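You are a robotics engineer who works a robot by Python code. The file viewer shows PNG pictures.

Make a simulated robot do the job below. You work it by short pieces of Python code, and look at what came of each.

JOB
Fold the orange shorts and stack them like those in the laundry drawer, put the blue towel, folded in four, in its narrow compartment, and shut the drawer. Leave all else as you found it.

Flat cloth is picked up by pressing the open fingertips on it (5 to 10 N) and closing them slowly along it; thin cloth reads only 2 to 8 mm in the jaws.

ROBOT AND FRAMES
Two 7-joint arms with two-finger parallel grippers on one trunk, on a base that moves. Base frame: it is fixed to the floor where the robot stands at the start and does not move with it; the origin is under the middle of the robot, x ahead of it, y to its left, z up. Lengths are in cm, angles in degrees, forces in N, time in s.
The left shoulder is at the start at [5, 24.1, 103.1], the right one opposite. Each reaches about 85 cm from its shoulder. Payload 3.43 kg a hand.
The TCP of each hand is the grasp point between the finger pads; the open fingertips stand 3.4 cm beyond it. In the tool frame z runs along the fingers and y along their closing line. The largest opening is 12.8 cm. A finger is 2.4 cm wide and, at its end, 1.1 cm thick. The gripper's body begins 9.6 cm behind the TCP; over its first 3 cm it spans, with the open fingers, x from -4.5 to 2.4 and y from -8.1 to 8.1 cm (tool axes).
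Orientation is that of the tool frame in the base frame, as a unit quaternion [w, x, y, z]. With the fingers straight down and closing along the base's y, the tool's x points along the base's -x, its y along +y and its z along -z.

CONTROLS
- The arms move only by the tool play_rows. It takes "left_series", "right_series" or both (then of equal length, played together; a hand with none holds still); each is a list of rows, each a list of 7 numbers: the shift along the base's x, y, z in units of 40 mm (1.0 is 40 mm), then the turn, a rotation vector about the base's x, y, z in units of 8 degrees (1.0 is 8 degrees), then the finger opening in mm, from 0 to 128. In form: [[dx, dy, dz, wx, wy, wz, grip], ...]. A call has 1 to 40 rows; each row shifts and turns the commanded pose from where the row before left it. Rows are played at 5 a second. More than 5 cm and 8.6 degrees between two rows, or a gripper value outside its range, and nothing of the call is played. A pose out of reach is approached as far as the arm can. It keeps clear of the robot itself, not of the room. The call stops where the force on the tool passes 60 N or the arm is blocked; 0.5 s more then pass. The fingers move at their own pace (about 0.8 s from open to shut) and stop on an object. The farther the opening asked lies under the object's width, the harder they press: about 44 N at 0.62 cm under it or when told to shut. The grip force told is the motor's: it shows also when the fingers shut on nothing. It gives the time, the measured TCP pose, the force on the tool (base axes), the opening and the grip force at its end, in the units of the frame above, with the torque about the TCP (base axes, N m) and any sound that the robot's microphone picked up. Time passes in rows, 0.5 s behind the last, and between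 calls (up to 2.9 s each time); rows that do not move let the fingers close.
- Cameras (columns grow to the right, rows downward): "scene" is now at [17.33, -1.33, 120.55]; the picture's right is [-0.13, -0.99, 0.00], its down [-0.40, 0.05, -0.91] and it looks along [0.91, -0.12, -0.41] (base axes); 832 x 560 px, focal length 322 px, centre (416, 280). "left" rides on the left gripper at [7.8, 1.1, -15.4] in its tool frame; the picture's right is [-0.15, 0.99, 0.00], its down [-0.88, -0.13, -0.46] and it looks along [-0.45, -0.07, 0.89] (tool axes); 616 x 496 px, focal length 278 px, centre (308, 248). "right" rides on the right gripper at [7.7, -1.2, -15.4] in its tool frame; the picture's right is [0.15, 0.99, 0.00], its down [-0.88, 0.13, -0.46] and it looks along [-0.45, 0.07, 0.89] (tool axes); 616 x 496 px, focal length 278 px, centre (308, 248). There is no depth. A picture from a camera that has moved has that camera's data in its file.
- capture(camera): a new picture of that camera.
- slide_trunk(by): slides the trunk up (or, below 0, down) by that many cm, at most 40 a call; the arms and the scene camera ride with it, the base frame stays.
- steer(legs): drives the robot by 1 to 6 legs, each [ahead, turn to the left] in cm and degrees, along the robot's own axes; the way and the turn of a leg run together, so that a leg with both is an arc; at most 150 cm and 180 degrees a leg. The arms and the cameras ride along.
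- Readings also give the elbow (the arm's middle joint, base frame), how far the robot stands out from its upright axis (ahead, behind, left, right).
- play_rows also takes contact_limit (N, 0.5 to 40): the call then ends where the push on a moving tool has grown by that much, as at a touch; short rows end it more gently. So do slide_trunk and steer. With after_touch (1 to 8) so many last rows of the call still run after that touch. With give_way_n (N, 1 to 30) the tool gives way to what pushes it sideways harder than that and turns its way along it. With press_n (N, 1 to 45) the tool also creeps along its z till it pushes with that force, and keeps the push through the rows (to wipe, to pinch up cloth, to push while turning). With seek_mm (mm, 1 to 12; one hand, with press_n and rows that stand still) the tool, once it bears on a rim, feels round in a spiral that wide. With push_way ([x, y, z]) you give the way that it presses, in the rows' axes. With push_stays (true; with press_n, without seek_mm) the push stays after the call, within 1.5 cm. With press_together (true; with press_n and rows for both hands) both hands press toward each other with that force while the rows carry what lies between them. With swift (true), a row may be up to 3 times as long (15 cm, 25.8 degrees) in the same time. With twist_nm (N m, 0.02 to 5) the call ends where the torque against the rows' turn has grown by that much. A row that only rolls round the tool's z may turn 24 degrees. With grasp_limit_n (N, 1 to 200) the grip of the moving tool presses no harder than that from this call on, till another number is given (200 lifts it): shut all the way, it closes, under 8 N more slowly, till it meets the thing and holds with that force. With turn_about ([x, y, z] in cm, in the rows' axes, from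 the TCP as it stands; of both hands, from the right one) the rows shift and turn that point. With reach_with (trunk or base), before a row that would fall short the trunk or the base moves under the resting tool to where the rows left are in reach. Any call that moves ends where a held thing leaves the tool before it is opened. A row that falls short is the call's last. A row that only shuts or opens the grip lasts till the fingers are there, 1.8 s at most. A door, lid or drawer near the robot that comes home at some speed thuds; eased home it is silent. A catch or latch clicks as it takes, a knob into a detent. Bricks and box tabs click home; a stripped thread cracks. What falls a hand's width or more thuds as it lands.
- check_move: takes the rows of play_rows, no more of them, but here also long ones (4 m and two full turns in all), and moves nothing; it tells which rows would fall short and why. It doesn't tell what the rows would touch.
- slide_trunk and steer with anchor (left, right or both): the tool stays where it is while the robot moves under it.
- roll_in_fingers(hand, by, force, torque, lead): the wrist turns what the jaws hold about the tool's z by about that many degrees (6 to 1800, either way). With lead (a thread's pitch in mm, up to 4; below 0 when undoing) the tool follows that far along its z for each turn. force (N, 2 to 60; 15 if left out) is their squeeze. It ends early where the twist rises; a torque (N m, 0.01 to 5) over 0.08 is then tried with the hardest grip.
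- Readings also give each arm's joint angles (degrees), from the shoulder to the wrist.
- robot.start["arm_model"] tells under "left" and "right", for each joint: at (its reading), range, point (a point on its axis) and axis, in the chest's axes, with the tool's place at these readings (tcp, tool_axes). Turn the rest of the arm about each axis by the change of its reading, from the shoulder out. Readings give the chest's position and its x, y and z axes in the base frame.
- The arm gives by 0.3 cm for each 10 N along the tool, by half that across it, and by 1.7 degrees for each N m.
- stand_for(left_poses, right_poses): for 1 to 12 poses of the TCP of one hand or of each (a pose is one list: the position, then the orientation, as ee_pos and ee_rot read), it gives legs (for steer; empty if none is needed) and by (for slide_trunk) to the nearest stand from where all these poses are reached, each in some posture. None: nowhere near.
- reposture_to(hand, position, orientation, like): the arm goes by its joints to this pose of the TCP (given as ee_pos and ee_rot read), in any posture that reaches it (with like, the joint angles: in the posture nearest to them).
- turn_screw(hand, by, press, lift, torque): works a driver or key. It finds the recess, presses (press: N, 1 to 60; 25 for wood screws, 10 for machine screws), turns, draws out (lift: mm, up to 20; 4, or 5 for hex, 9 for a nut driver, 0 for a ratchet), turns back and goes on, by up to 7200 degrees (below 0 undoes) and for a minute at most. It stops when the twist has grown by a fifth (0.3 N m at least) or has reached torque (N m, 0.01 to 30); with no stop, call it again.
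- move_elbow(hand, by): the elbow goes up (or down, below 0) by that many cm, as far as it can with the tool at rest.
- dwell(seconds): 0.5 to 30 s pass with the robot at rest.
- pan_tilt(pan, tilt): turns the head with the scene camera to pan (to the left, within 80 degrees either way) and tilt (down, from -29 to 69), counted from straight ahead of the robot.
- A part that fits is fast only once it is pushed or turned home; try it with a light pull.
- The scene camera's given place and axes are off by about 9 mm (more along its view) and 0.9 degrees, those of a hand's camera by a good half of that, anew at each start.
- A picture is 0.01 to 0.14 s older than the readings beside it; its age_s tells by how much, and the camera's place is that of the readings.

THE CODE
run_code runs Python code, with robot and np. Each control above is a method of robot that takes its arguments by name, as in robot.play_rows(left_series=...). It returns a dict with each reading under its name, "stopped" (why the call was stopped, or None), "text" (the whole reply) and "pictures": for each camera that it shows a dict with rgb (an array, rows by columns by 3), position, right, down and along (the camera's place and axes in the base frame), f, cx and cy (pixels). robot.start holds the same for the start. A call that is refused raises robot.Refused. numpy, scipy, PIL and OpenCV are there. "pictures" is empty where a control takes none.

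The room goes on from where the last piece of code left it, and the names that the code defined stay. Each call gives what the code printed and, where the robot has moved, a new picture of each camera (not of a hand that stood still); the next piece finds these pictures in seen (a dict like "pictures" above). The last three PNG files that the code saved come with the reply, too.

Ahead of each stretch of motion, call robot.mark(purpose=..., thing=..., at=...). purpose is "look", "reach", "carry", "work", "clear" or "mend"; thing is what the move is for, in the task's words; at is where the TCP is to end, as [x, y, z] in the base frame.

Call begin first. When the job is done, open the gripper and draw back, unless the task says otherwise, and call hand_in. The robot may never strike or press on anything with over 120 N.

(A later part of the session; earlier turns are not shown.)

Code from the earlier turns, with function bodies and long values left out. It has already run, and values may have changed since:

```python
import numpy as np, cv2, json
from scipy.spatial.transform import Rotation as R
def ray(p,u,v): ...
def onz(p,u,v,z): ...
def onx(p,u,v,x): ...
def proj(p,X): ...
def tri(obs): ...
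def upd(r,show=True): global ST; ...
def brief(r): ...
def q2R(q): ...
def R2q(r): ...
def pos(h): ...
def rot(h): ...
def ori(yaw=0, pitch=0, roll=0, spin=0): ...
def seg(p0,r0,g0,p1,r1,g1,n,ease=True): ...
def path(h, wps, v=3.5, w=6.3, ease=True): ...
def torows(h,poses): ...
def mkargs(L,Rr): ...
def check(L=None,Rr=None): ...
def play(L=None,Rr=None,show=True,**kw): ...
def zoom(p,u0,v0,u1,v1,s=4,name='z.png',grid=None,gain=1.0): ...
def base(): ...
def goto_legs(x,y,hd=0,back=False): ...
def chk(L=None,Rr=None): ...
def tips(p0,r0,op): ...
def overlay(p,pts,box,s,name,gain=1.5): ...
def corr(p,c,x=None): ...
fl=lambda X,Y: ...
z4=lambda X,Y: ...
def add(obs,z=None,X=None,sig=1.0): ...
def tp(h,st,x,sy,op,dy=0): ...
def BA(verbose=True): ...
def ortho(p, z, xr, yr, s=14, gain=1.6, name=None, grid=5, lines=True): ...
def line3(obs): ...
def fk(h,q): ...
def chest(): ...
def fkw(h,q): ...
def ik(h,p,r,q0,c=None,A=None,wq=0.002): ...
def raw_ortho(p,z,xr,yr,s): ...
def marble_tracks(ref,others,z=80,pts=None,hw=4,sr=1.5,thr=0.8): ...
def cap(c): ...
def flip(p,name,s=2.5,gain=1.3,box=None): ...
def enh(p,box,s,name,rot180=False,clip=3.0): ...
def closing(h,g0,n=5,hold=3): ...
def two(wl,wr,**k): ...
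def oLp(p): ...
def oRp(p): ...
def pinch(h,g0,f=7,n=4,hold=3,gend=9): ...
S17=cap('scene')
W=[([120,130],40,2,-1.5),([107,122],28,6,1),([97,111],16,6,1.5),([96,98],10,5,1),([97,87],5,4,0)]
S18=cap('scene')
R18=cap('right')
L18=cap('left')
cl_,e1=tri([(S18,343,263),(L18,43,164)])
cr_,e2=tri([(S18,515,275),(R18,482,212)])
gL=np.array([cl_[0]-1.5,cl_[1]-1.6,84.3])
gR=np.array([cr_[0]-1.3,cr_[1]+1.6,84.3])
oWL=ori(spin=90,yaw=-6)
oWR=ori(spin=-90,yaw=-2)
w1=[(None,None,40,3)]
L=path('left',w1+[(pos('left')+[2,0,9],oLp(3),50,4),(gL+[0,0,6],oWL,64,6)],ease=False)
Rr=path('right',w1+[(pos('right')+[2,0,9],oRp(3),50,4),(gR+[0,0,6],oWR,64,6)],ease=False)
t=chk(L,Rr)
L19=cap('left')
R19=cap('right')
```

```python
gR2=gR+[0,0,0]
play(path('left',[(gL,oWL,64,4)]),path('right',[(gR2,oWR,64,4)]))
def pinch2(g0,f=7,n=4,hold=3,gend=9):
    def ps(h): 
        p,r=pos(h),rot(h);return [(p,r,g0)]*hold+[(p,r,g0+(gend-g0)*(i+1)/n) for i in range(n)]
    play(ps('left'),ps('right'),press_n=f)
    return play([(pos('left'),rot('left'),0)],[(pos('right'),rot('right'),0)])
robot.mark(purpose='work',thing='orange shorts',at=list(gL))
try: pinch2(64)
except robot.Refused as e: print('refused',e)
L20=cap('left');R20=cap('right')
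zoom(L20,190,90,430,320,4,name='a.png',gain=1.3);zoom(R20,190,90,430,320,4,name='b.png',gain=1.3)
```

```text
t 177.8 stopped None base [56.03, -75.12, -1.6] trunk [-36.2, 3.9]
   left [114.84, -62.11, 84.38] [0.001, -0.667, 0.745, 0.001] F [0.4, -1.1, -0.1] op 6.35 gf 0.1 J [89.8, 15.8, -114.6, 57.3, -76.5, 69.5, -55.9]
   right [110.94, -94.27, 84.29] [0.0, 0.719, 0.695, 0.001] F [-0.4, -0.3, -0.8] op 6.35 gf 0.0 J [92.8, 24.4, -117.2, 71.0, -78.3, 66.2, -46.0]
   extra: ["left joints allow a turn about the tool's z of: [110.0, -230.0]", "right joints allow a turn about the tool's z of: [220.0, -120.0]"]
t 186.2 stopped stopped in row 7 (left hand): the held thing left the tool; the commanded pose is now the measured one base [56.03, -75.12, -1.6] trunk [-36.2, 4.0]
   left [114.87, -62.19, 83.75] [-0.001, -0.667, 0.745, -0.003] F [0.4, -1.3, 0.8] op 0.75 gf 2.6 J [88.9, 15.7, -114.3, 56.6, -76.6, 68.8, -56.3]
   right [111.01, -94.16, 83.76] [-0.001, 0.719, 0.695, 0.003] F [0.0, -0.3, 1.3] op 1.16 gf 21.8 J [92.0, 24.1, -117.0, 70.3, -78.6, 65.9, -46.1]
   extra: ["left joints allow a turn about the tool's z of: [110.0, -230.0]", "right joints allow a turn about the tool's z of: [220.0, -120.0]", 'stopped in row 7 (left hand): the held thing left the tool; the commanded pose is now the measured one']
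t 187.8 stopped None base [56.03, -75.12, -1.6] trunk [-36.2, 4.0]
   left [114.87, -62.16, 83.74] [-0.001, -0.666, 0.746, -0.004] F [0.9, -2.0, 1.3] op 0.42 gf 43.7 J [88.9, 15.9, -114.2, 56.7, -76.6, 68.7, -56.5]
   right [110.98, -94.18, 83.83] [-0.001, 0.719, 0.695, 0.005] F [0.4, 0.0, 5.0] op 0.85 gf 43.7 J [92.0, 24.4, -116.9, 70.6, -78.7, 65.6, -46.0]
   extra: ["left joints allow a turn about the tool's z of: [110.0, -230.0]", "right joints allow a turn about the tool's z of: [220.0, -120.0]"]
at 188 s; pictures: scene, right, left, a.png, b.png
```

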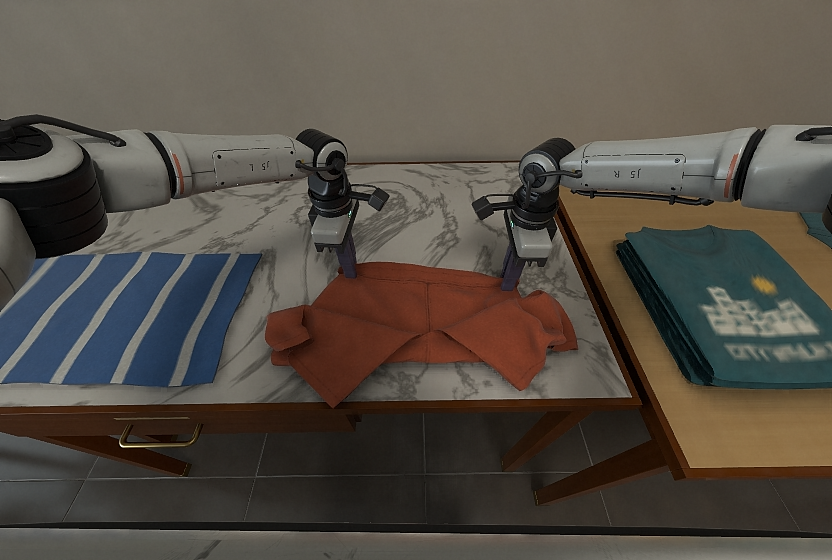

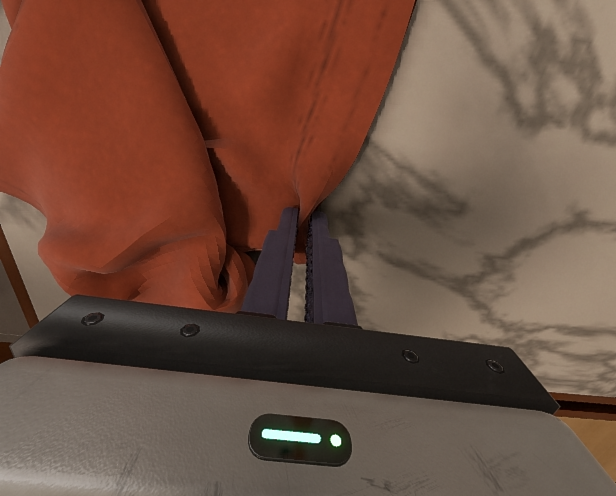

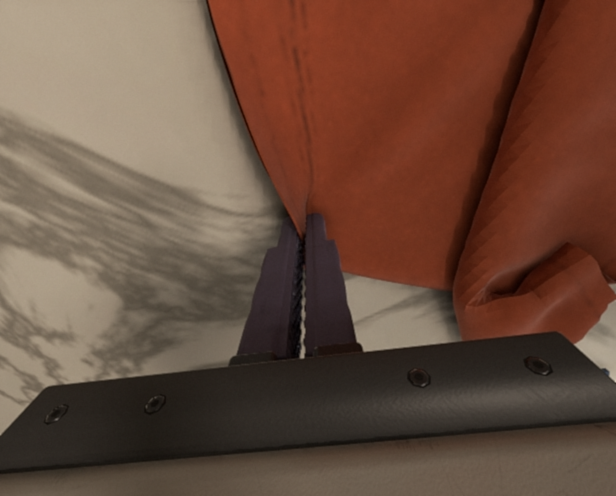

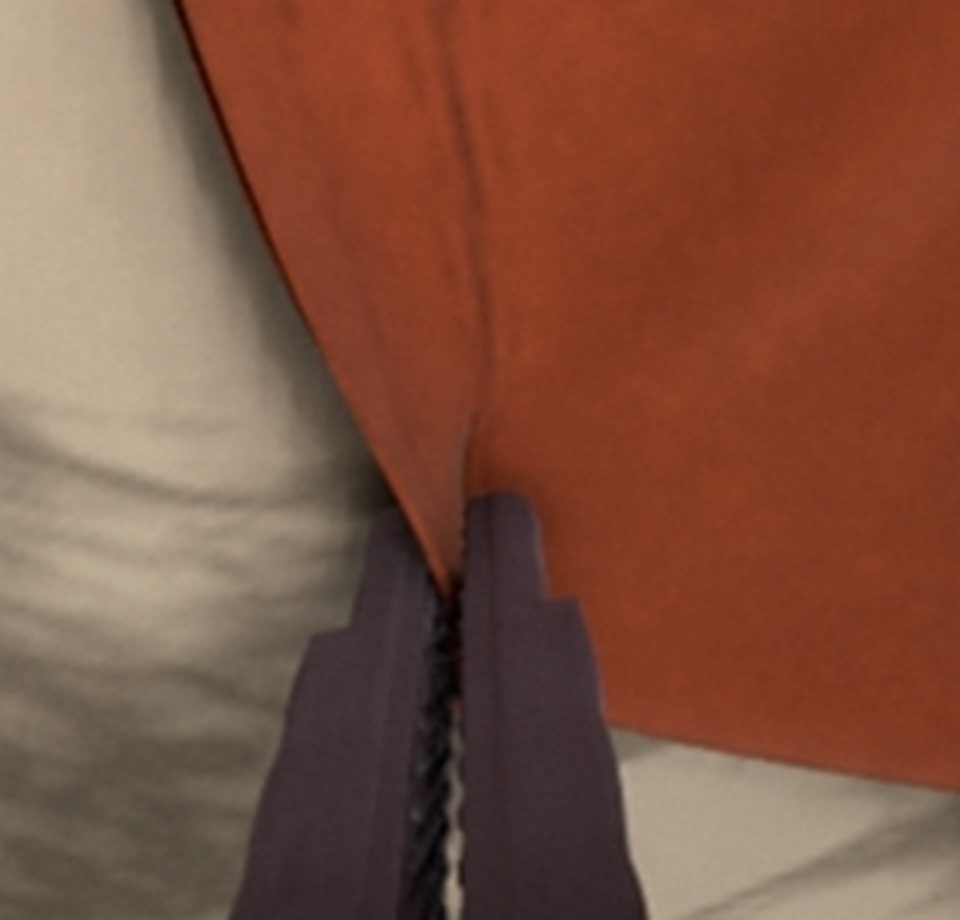

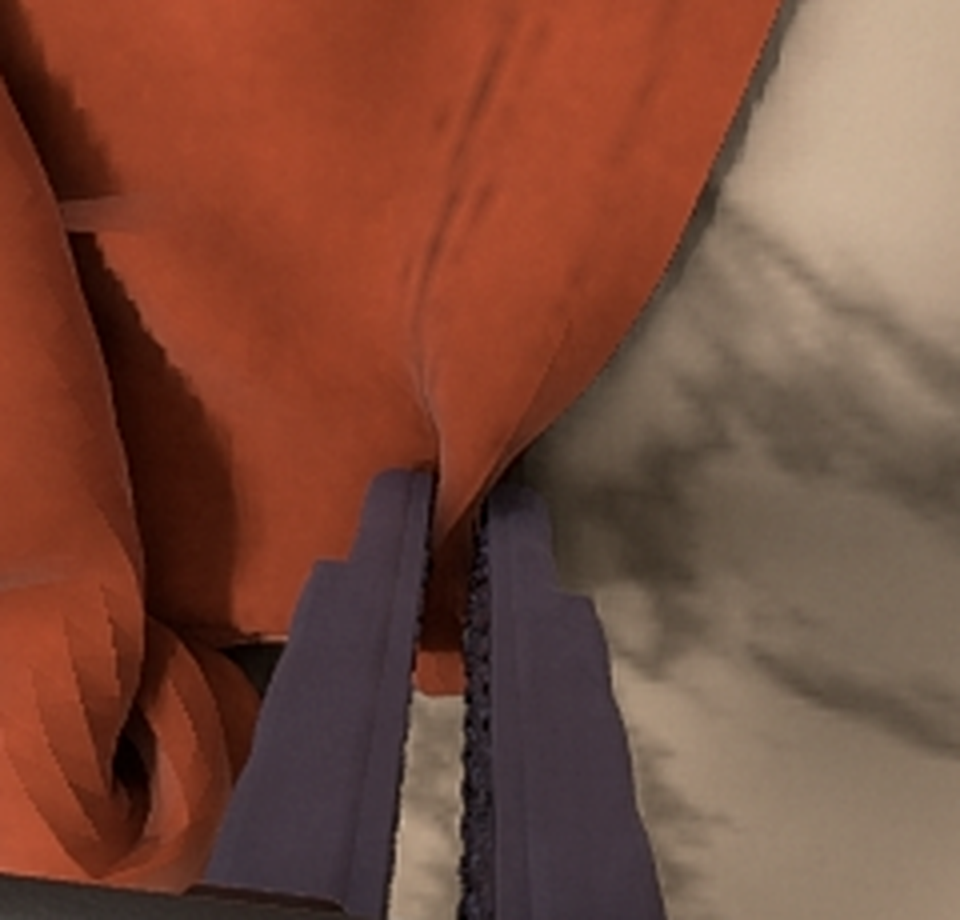

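```python
def tip2tcp(tip,o): return np.array(tip,float)-o.apply([0,0,3.4])
yc=-75.5;hw=16.3
def WP(W,hw=hw,yc=yc,g=0):
    return two([(tip2tcp([x,yc+hw,z],oLp(p)),oLp(p),g,n) for (x,z),p,n in W],[(tip2tcp([x,yc-hw,z],oRp(p)),oRp(p),g,n) for (x,z),p,n in W],ease=False)
L,Rr=WP([([113,95],8,5),([117,115],22,6),([124,131],40,6)])
t=chk(L,Rr);print(t)
if t.startswith('every'):
    robot.mark(purpose='work',thing='orange shorts',at=list(L[-1][0]))
    play(L,Rr)
S20=cap('scene');zoom(S20,230,0,640,300,4,name='a.png',grid=20,gain=1.8)
```

```text
every row is in reach
t 192.4 stopped None base [56.03, -75.12, -1.6] trunk [-36.2, 4.0]
   left [121.74, -59.17, 133.45] [-0.242, 0.666, -0.663, 0.242] F [0.1, -1.5, -0.8] op 0.41 gf 42.9 J [131.7, 19.2, -103.1, 54.6, -82.2, 81.3, -54.1]
   right [121.71, -91.73, 133.44] [0.244, 0.664, 0.665, 0.241] F [0.0, -0.3, -2.7] op 0.42 gf 26.6 J [130.6, 15.1, -102.7, 50.3, -80.9, 80.2, -56.8]
   extra: ["left joints allow a turn about the tool's z of: [110.0, -230.0]", "right joints allow a turn about the tool's z of: [230.0, -110.0]"]
at 193 s; pictures: scene, right, left, a.png
```

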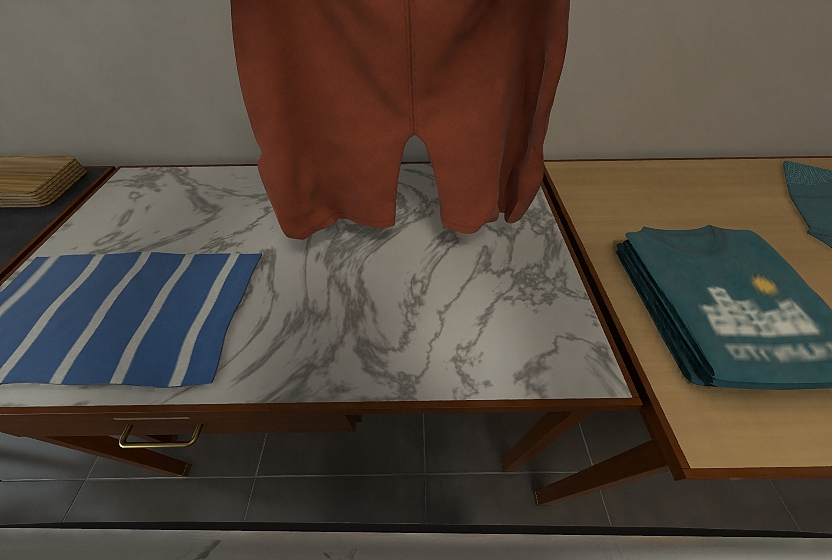

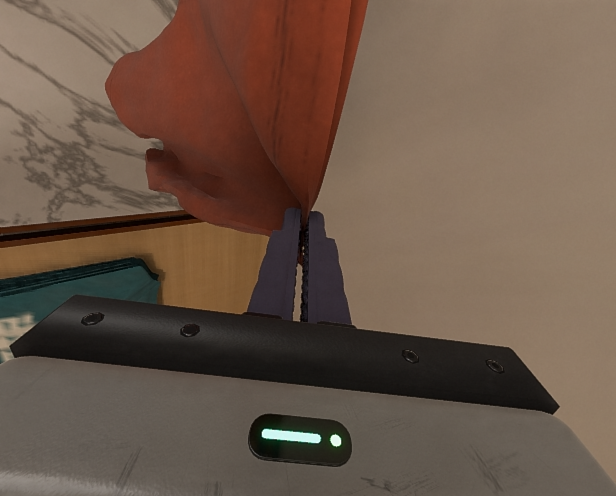

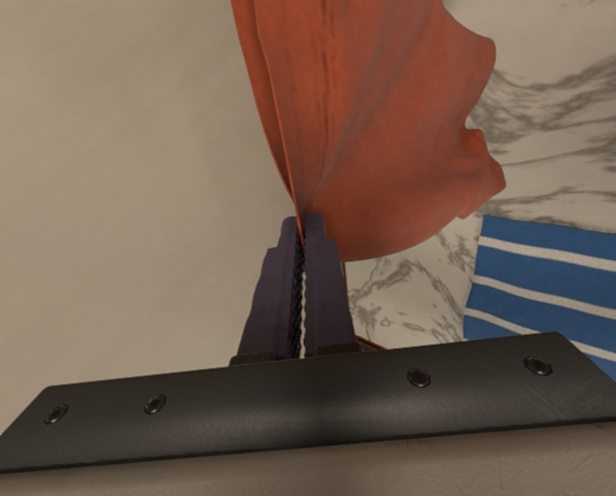

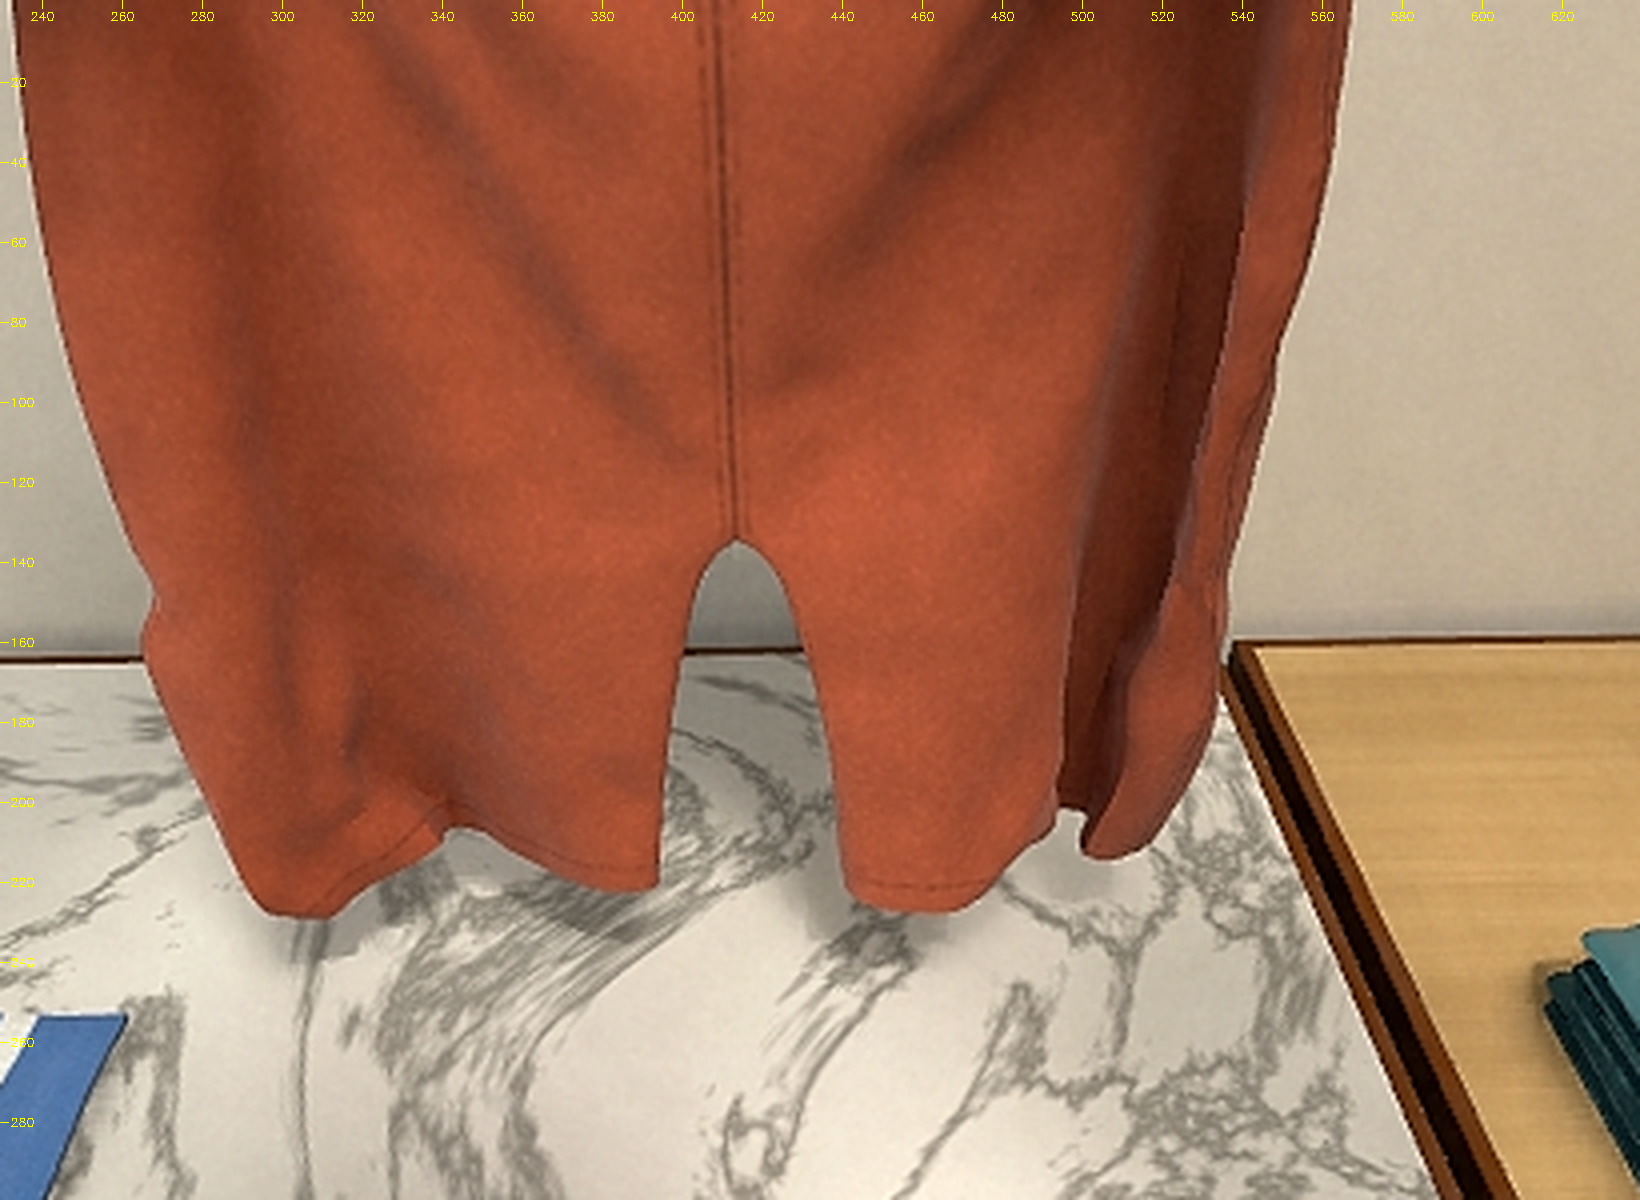

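```python
L,Rr=WP([([134,130],52,4),([140,127.5],60,3),([135,123],56,3),([123,114],45,5),([109,99],32,6),([97,85.5],22,6),([94,81.6],20,3)],hw=16.4)
t=chk(L,Rr);print(t)
if t.startswith('every'):
    robot.mark(purpose='work',thing='orange shorts',at=list(L[-1][0]))
    play(L,Rr)
S21=cap('scene');zoom(S21,250,170,620,420,4,name='a.png',grid=20,gain=1.8)
ortho(S21,80.5,(84,146),(-112,-36),s=16,name='b.png',gain=1.8);
```

```text
every row is in reach
t 203.9 stopped None base [56.03, -75.12, -1.6] trunk [-36.2, 4.0]
   left [92.84, -59.12, 84.84] [0.126, -0.695, 0.697, -0.125] F [1.4, -0.3, 0.9] op 0.41 gf 43.8 J [96.4, 42.2, -125.8, 134.9, -131.8, 68.9, 15.7]
   right [92.87, -91.88, 84.85] [0.121, 0.696, 0.696, 0.127] F [0.9, 0.5, 0.0] op 0.42 gf 27.1 J [97.7, 39.5, -126.3, 132.9, -130.3, 66.1, 13.9]
   extra: ["left joints allow a turn about the tool's z of: [200.0, -210.0]", "right joints allow a turn about the tool's z of: [220.0, -200.0]"]
at 204 s; pictures: scene, right, left, a.png, b.png
```

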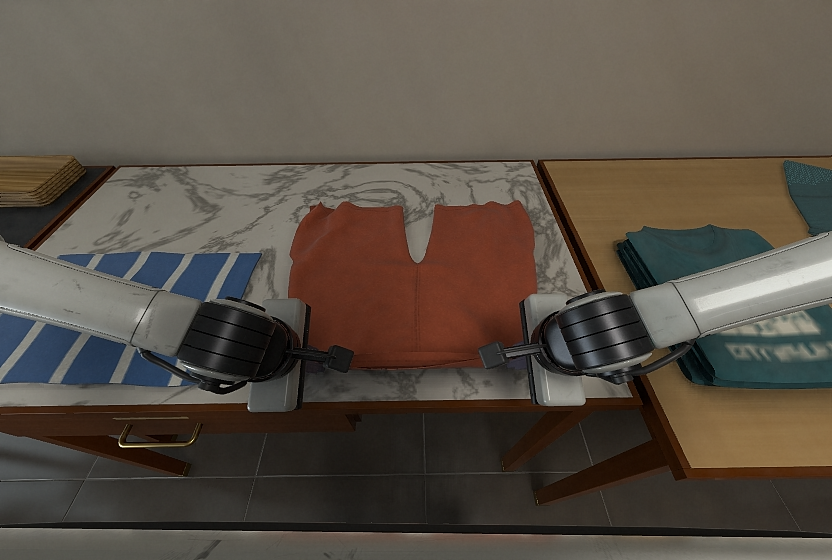

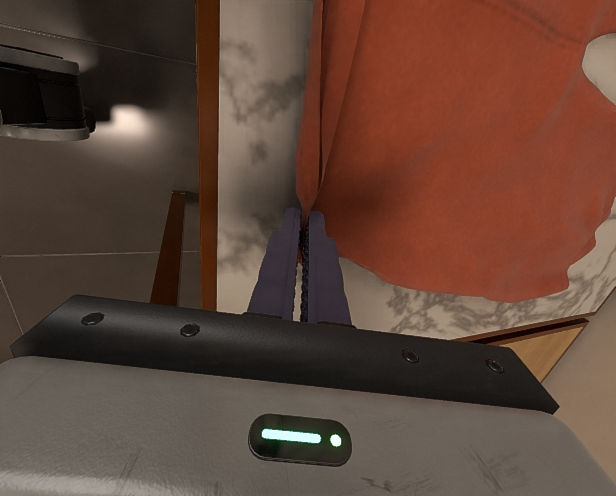

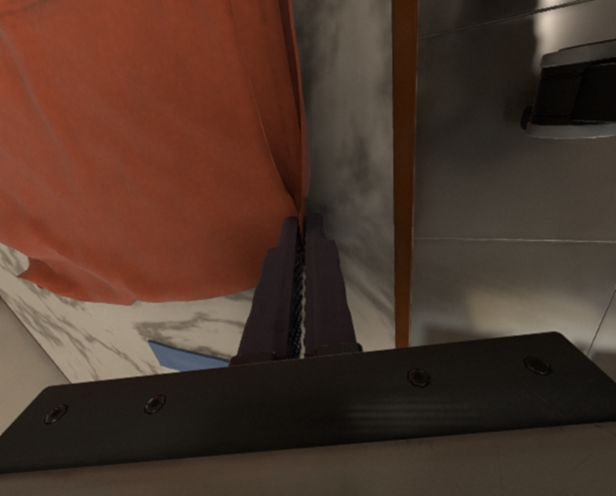

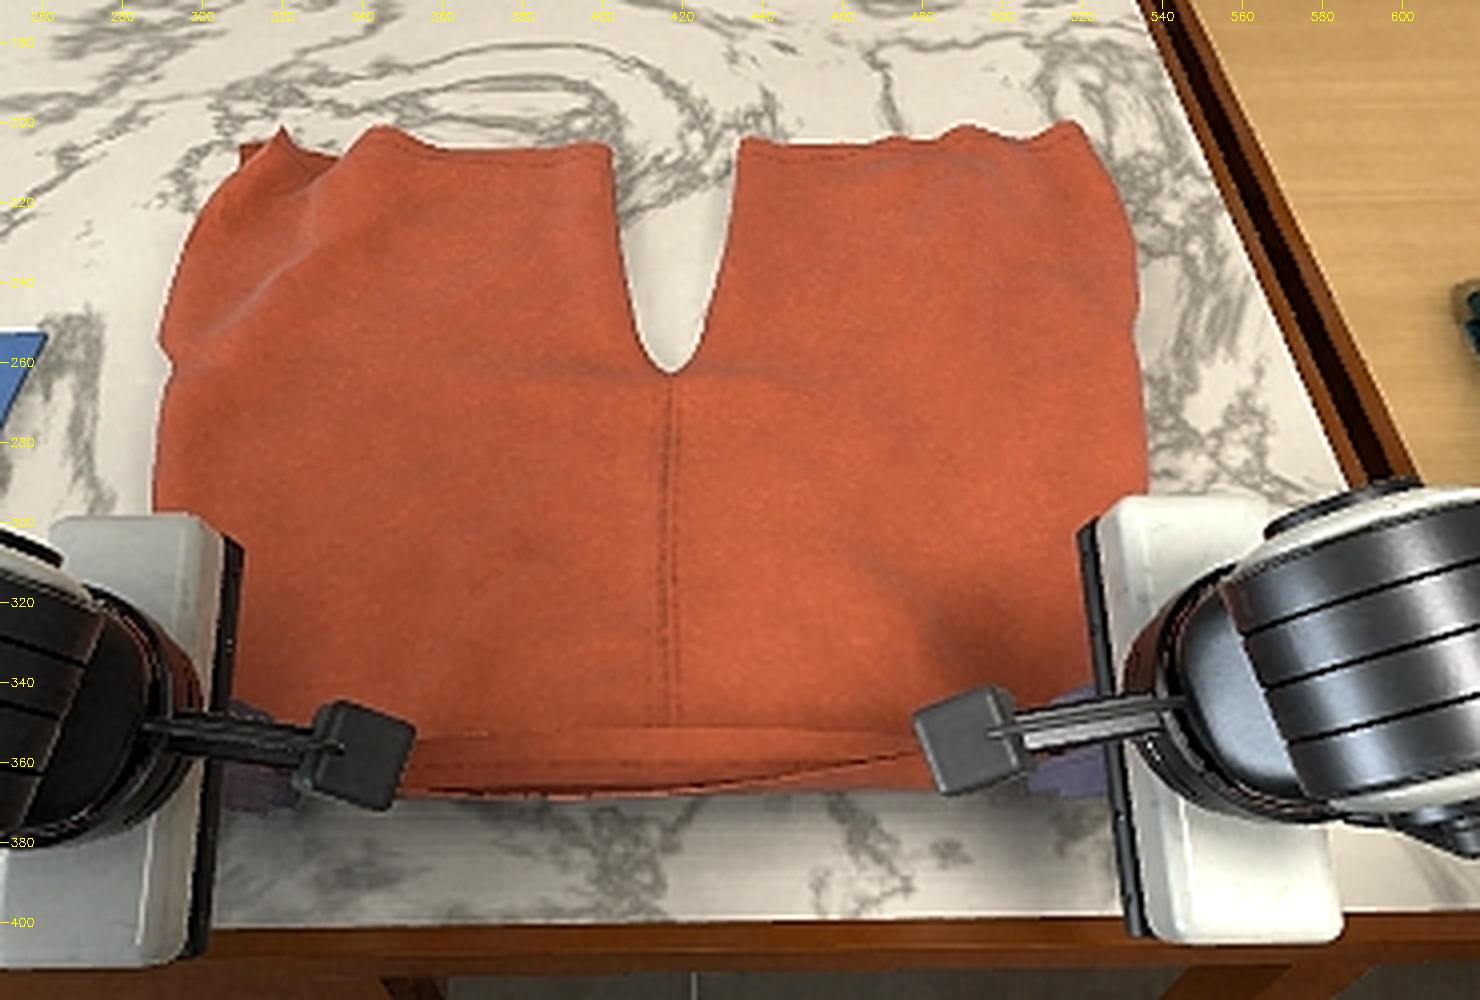

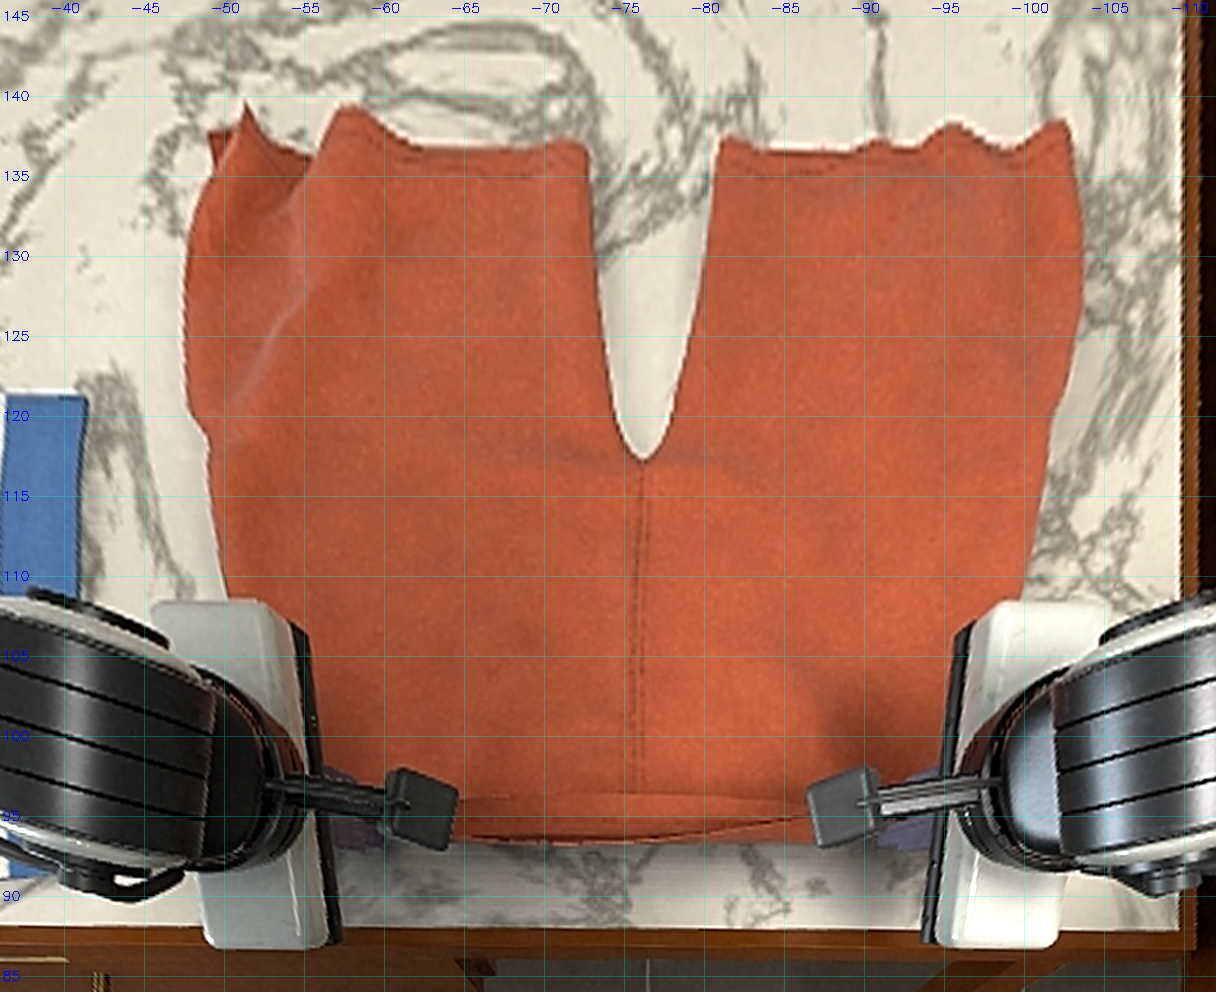

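```python
def Rz(a): return R.from_euler('z',a,degrees=True)
def emu(poses,b,dz=0):
    # world poses as seen from a thought base b=(x,y,heading) -> same relative poses at the present base
    b0=base();Q=Rz(b0[2]-b[2])
    return [(Q.apply(np.array(p)-[b[0],b[1],dz])+[b0[0],b0[1],0],Q*r,g) for p,r,g in poses]
def ride(p,r,b0,b1):
    Q=Rz(b1[2]-b0[2]);return Q.apply(np.array(p)-[b0[0],b0[1],0])+[b1[0],b1[1],0],Q*r
for hd,dz,pf in ((35,-8,30),(35,0,30),(40,0,30),(35,0,35)):
  for sL,sR in ((0,0),(180,180),(180,0)):
    b=(61,-75,hd)
    oN=ori(spin=sL);oF=ori(spin=sR,pitch=pf)
    st=lambda h:(pos(h)+[0,0,10],rot(h),60)
    def spinpath(h,s0,s1,p1,o1):
        a=st(h);p1,o1,_=emu([(p1,o1,60)],b,dz)[0]
        d=s1+b[2]*-1-s0
        mid=((a[0]+p1)/2,Rz(d/2)*a[1],60)
        return [a,mid,(p1,o1,60)]
    L=spinpath('left',90,sL,[92,-58,92],oN)+emu([([92,-58,84],oN,60)],b,dz)
    Rr=spinpath('right',-90,-sR,[131,-50,92],oF)+emu([(tip2tcp([134,-50,80.8],oF),oF,60)],b,dz)
    print(hd,dz,pf,sL,sR,chk(L,Rr)[:260])
```

```text
35 -8 30 0 0 every row is in reach
35 -8 30 180 180 every row is in reach
35 -8 30 180 0 every row is in reach
35 0 30 0 0 every row is in reach
35 0 30 180 180 every row is in reach
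35 0 30 180 0 every row is in reach
40 0 30 0 0 every row is in reach
40 0 30 180 180 every row is in reach
40 0 30 180 0 every row is in reach
35 0 35 0 0 every row is in reach
35 0 35 180 180 every row is in reach
35 0 35 180 0 every row is in reach
at 204 s; pictures: scene
```

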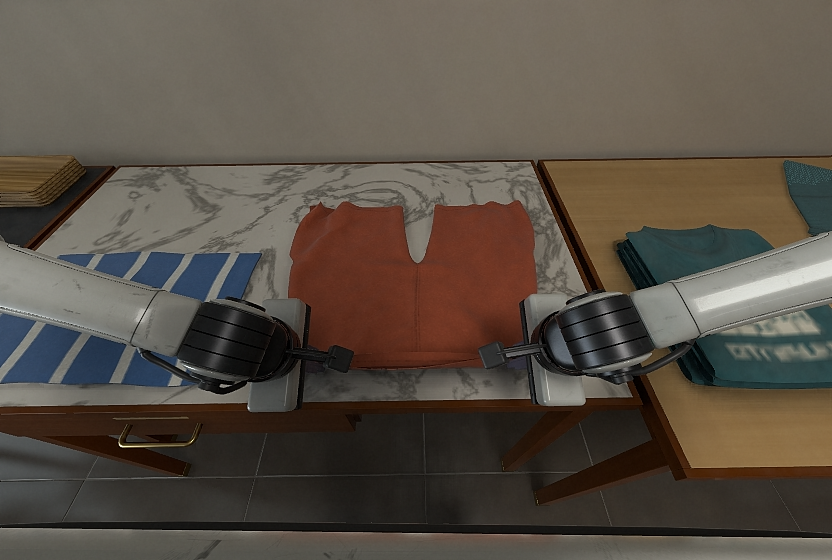

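```python
oN=ori(spin=180);oF=ori(spin=180,pitch=30)
for hdE in (0,5,10,15):
    b=(61,-75,35);bE=(61,-75,hdE)
    def pre(h,d,p1,o1):
        a=(pos(h)+[0,0,10],rot(h),60);p1,o1,_=emu([(p1,o1,60)],b)[0]
        return [a,((a[0]+p1)/2,Rz(d/2)*a[1],60),(p1,o1,60)]
    L=pre('left',55,[92,-58,92],oN)+emu([([92,-58,84],oN,0),([92,-65,94],oN,0)],b)+emu([([92,-85,94],oN,0),([92,-94,85.5],oN,0)],bE)
    Rr=pre('right',-125,[131,-50,92],oF)+emu([([132,-50,84],oF,0),([132,-58,98],oF,0)],b)+emu([([132,-93,98],oF,0),([132,-103,85],oF,0)],bE)
    print(hdE,chk(L,Rr)[:300])
```

```text
0 left hand would fall short: row 7 (row 7: the arm would meet the robot's body; short by 3.1 cm and 0.0 degrees; no clear posture reaches the last pose from here; with reach_with the robot looks for a place from which the rows are in reach)
5 left hand would fall short: row 7 (row 7: the arm would meet the robot's body; short by 6.7 cm and 0.0 degrees; no clear posture reaches the last pose from here; with reach_with the robot looks for a place from which the rows are in reach)
10 left hand would fall short: row 7 (row 7: the arm would meet the robot's body; short by 10.2 cm and 0.0 degrees; no clear posture reaches the last pose from here; with reach_with the robot looks for a place from which the rows are in reach)
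15 left hand would fall short: row 6, 7 (row 6: the arm would meet the robot's body; short by 1.0 cm and 2.0 degrees; no clear posture reaches the last pose from here; with reach_with the robot looks for a place from which the rows are in reach)
at 204 s; pictures: scene
```

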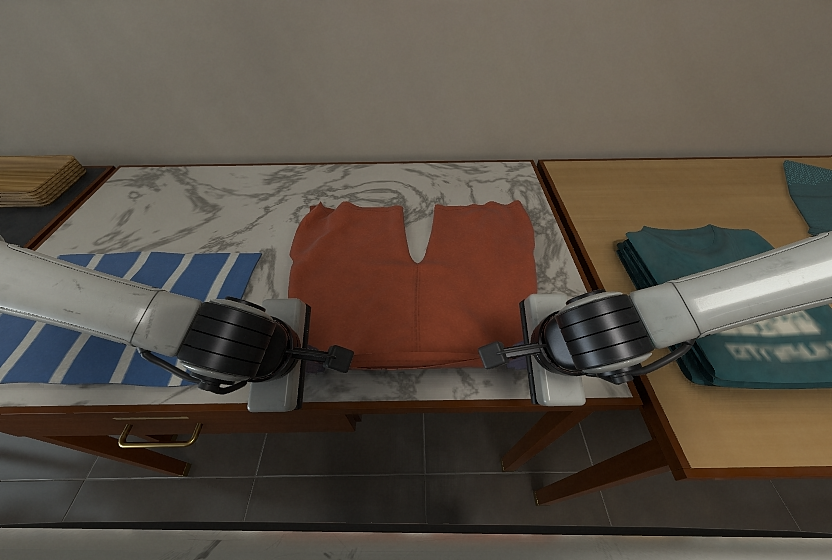

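```python
for hdE,pe,oe in ((-5,33,ori(spin=180)),(-8,36,ori(spin=180)),(0,30,ori(spin=180,roll=-12)),(0,30,ori(spin=180,pitch=-12)),(-5,33,ori(spin=180,pitch=-10))):
    b=(61,-75,35);bE=(61,-75,hdE);oFe=ori(spin=180,pitch=pe)
    L=pre('left',55,[92,-58,92],oN)+emu([([92,-58,84],oN,0),([92,-65,94],oN,0)],b)+emu([([92,-85,94],oN,0),([92,-95,85.5],oe,0),([92,-98,93],oe,0)],bE)
    Rr=pre('right',-125,[131,-50,92],oF)+emu([([132,-50,84],oF,0),([132,-58,98],oF,0)],b)+emu([([132,-93,98],oF,0),([132,-104,85],oFe,0),([130,-106,93],oFe,0)],bE)
    print(hdE,pe,chk(L,Rr)[:300])
```

```text
-5 33 left hand would fall short: row 7, 8 (row 7: the arm would meet the robot's body; short by 0.7 cm and 0.0 degrees; no clear posture reaches the last pose from here; with reach_with the robot looks for a place from which the rows are in reach)
-8 36 left hand would fall short: row 8 (row 8: the arm would meet the robot's body; short by 3.0 cm and 0.0 degrees; no clear posture reaches the last pose from here; with reach_with the robot looks for a place from which the rows are in reach)
0 30 left hand would fall short: row 8 (row 8: the arm would meet the robot's body; short by 1.9 cm and 0.0 degrees; no clear posture reaches the last pose from here; with reach_with the robot looks for a place from which the rows are in reach)
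0 30 left hand would fall short: row 7, 8 (row 7: the arm would meet the robot's body; short by 3.7 cm and 3.0 degrees; no clear posture reaches the last pose from here; with reach_with the robot looks for a place from which the rows are in reach)
-5 33 left hand would fall short: row 8 (row 8: the arm would meet the robot's body; short by 8.1 cm and 0.0 degrees; no clear posture reaches the last pose from here; with reach_with the robot looks for a place from which the rows are in reach)
at 204 s; pictures: scene
```

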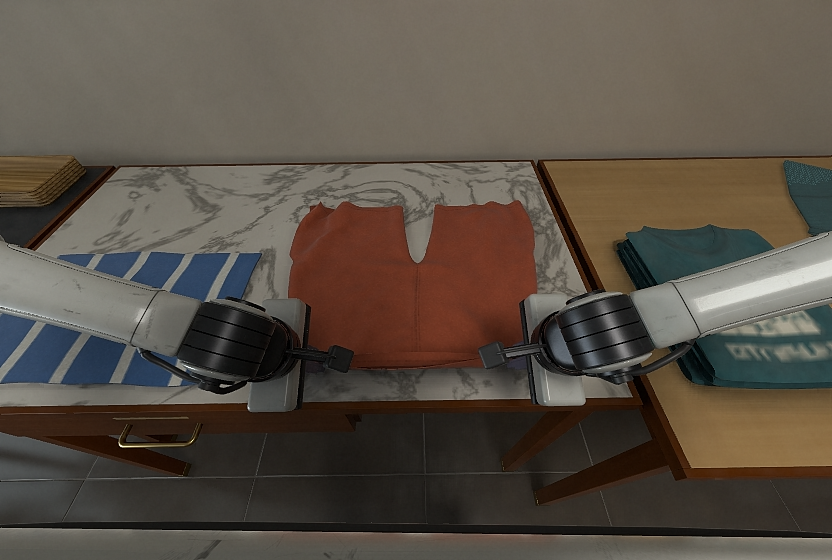

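```python
w=lambda h,o:[(None,None,36,3),(pos(h)+[-2.5,0,3],o(12),50,2),(pos(h)+[0,0,11],o(0),64,3)]
L=path('left',w('left',oLp),ease=False);Rr=path('right',w('right',oRp),ease=False)
t=chk(L,Rr);print(t)
if t.startswith('every'):
    robot.mark(purpose='clear',thing='orange shorts',at=list(L[-1][0]))
    play(L,Rr)
S22=cap('scene');ortho(S22,80.5,(84,146),(-112,-36),s=16,name='b.png',gain=1.8);
L22=cap('left');R22=cap('right')
```

```text
every row is in reach
t 207.6 stopped None base [56.03, -75.12, -1.6] trunk [-36.2, 4.0]
   left [92.84, -59.11, 95.8] [-0.003, -0.706, 0.708, 0.003] F [1.3, -1.4, 0.2] op 6.41 gf 0.1 J [111.8, 44.6, -113.8, 123.5, -80.9, 75.1, -14.2]
   right [92.91, -91.96, 95.81] [-0.002, 0.708, 0.706, -0.007] F [1.0, 0.5, -0.5] op 6.37 gf 0.1 J [112.2, 40.7, -114.4, 120.6, -79.5, 74.2, -16.5]
   extra: ["left joints allow a turn about the tool's z of: [160.0, -190.0]", "right joints allow a turn about the tool's z of: [200.0, -150.0]"]
at 208 s; pictures: scene, right, left, b.png
```

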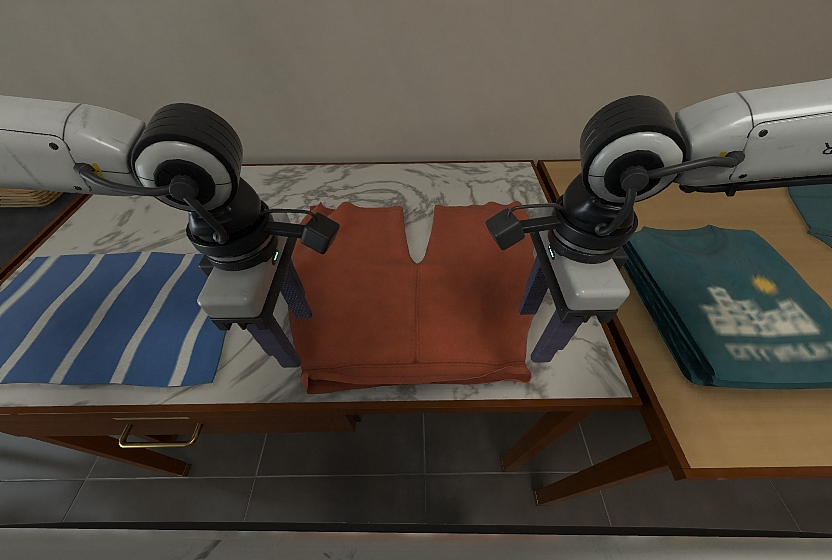

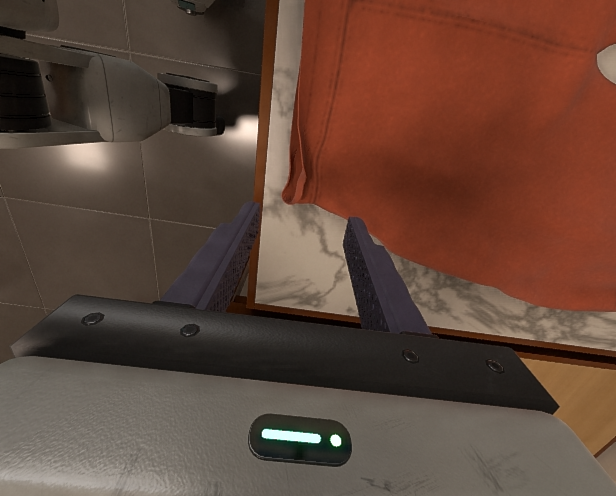

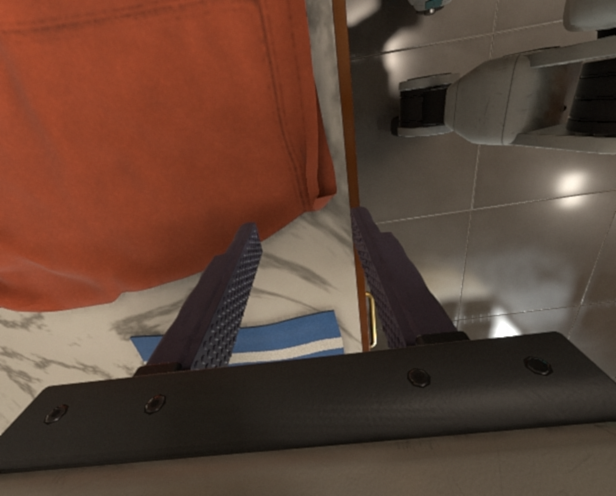

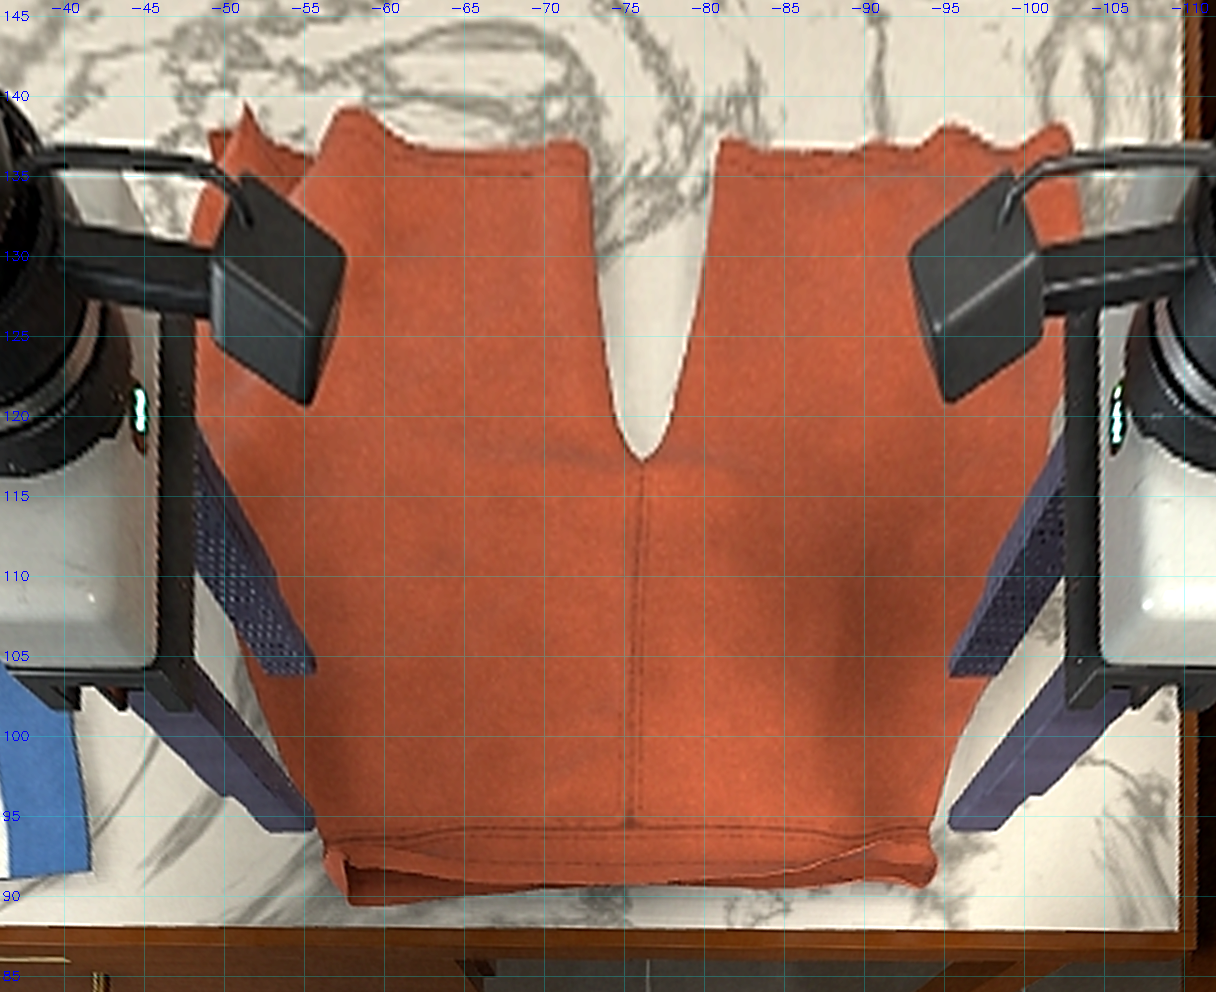

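```python
robot.mark(purpose='reach',thing='orange shorts',at=[132,-50,84])
r=upd(robot.steer(legs=[[5,0],[0,36.6]]))
r=upd(robot.pan_tilt(pan=-25,tilt=52),False)
S23=cap('scene');ortho(S23,80.5,(84,146),(-112,-36),s=16,name='b.png',gain=1.8);
```

```text
t 210.5 stopped None base [61.13, -75.47, 35.5] trunk [-36.1, 4.0]
   left [81.04, -40.29, 95.72] [0.004, 0.896, -0.444, -0.003] F [1.4, -0.5, 0.9] op 6.41 gf 0.0 J [111.6, 44.4, -113.8, 123.3, -81.0, 75.1, -13.8]
   right [100.73, -66.55, 95.77] [0.0, 0.449, 0.894, -0.007] F [0.2, 0.5, -0.3] op 6.37 gf 0.0 J [112.1, 40.7, -114.3, 120.6, -79.5, 74.2, -16.4]
at 212 s; pictures: scene, right, left, b.png
```

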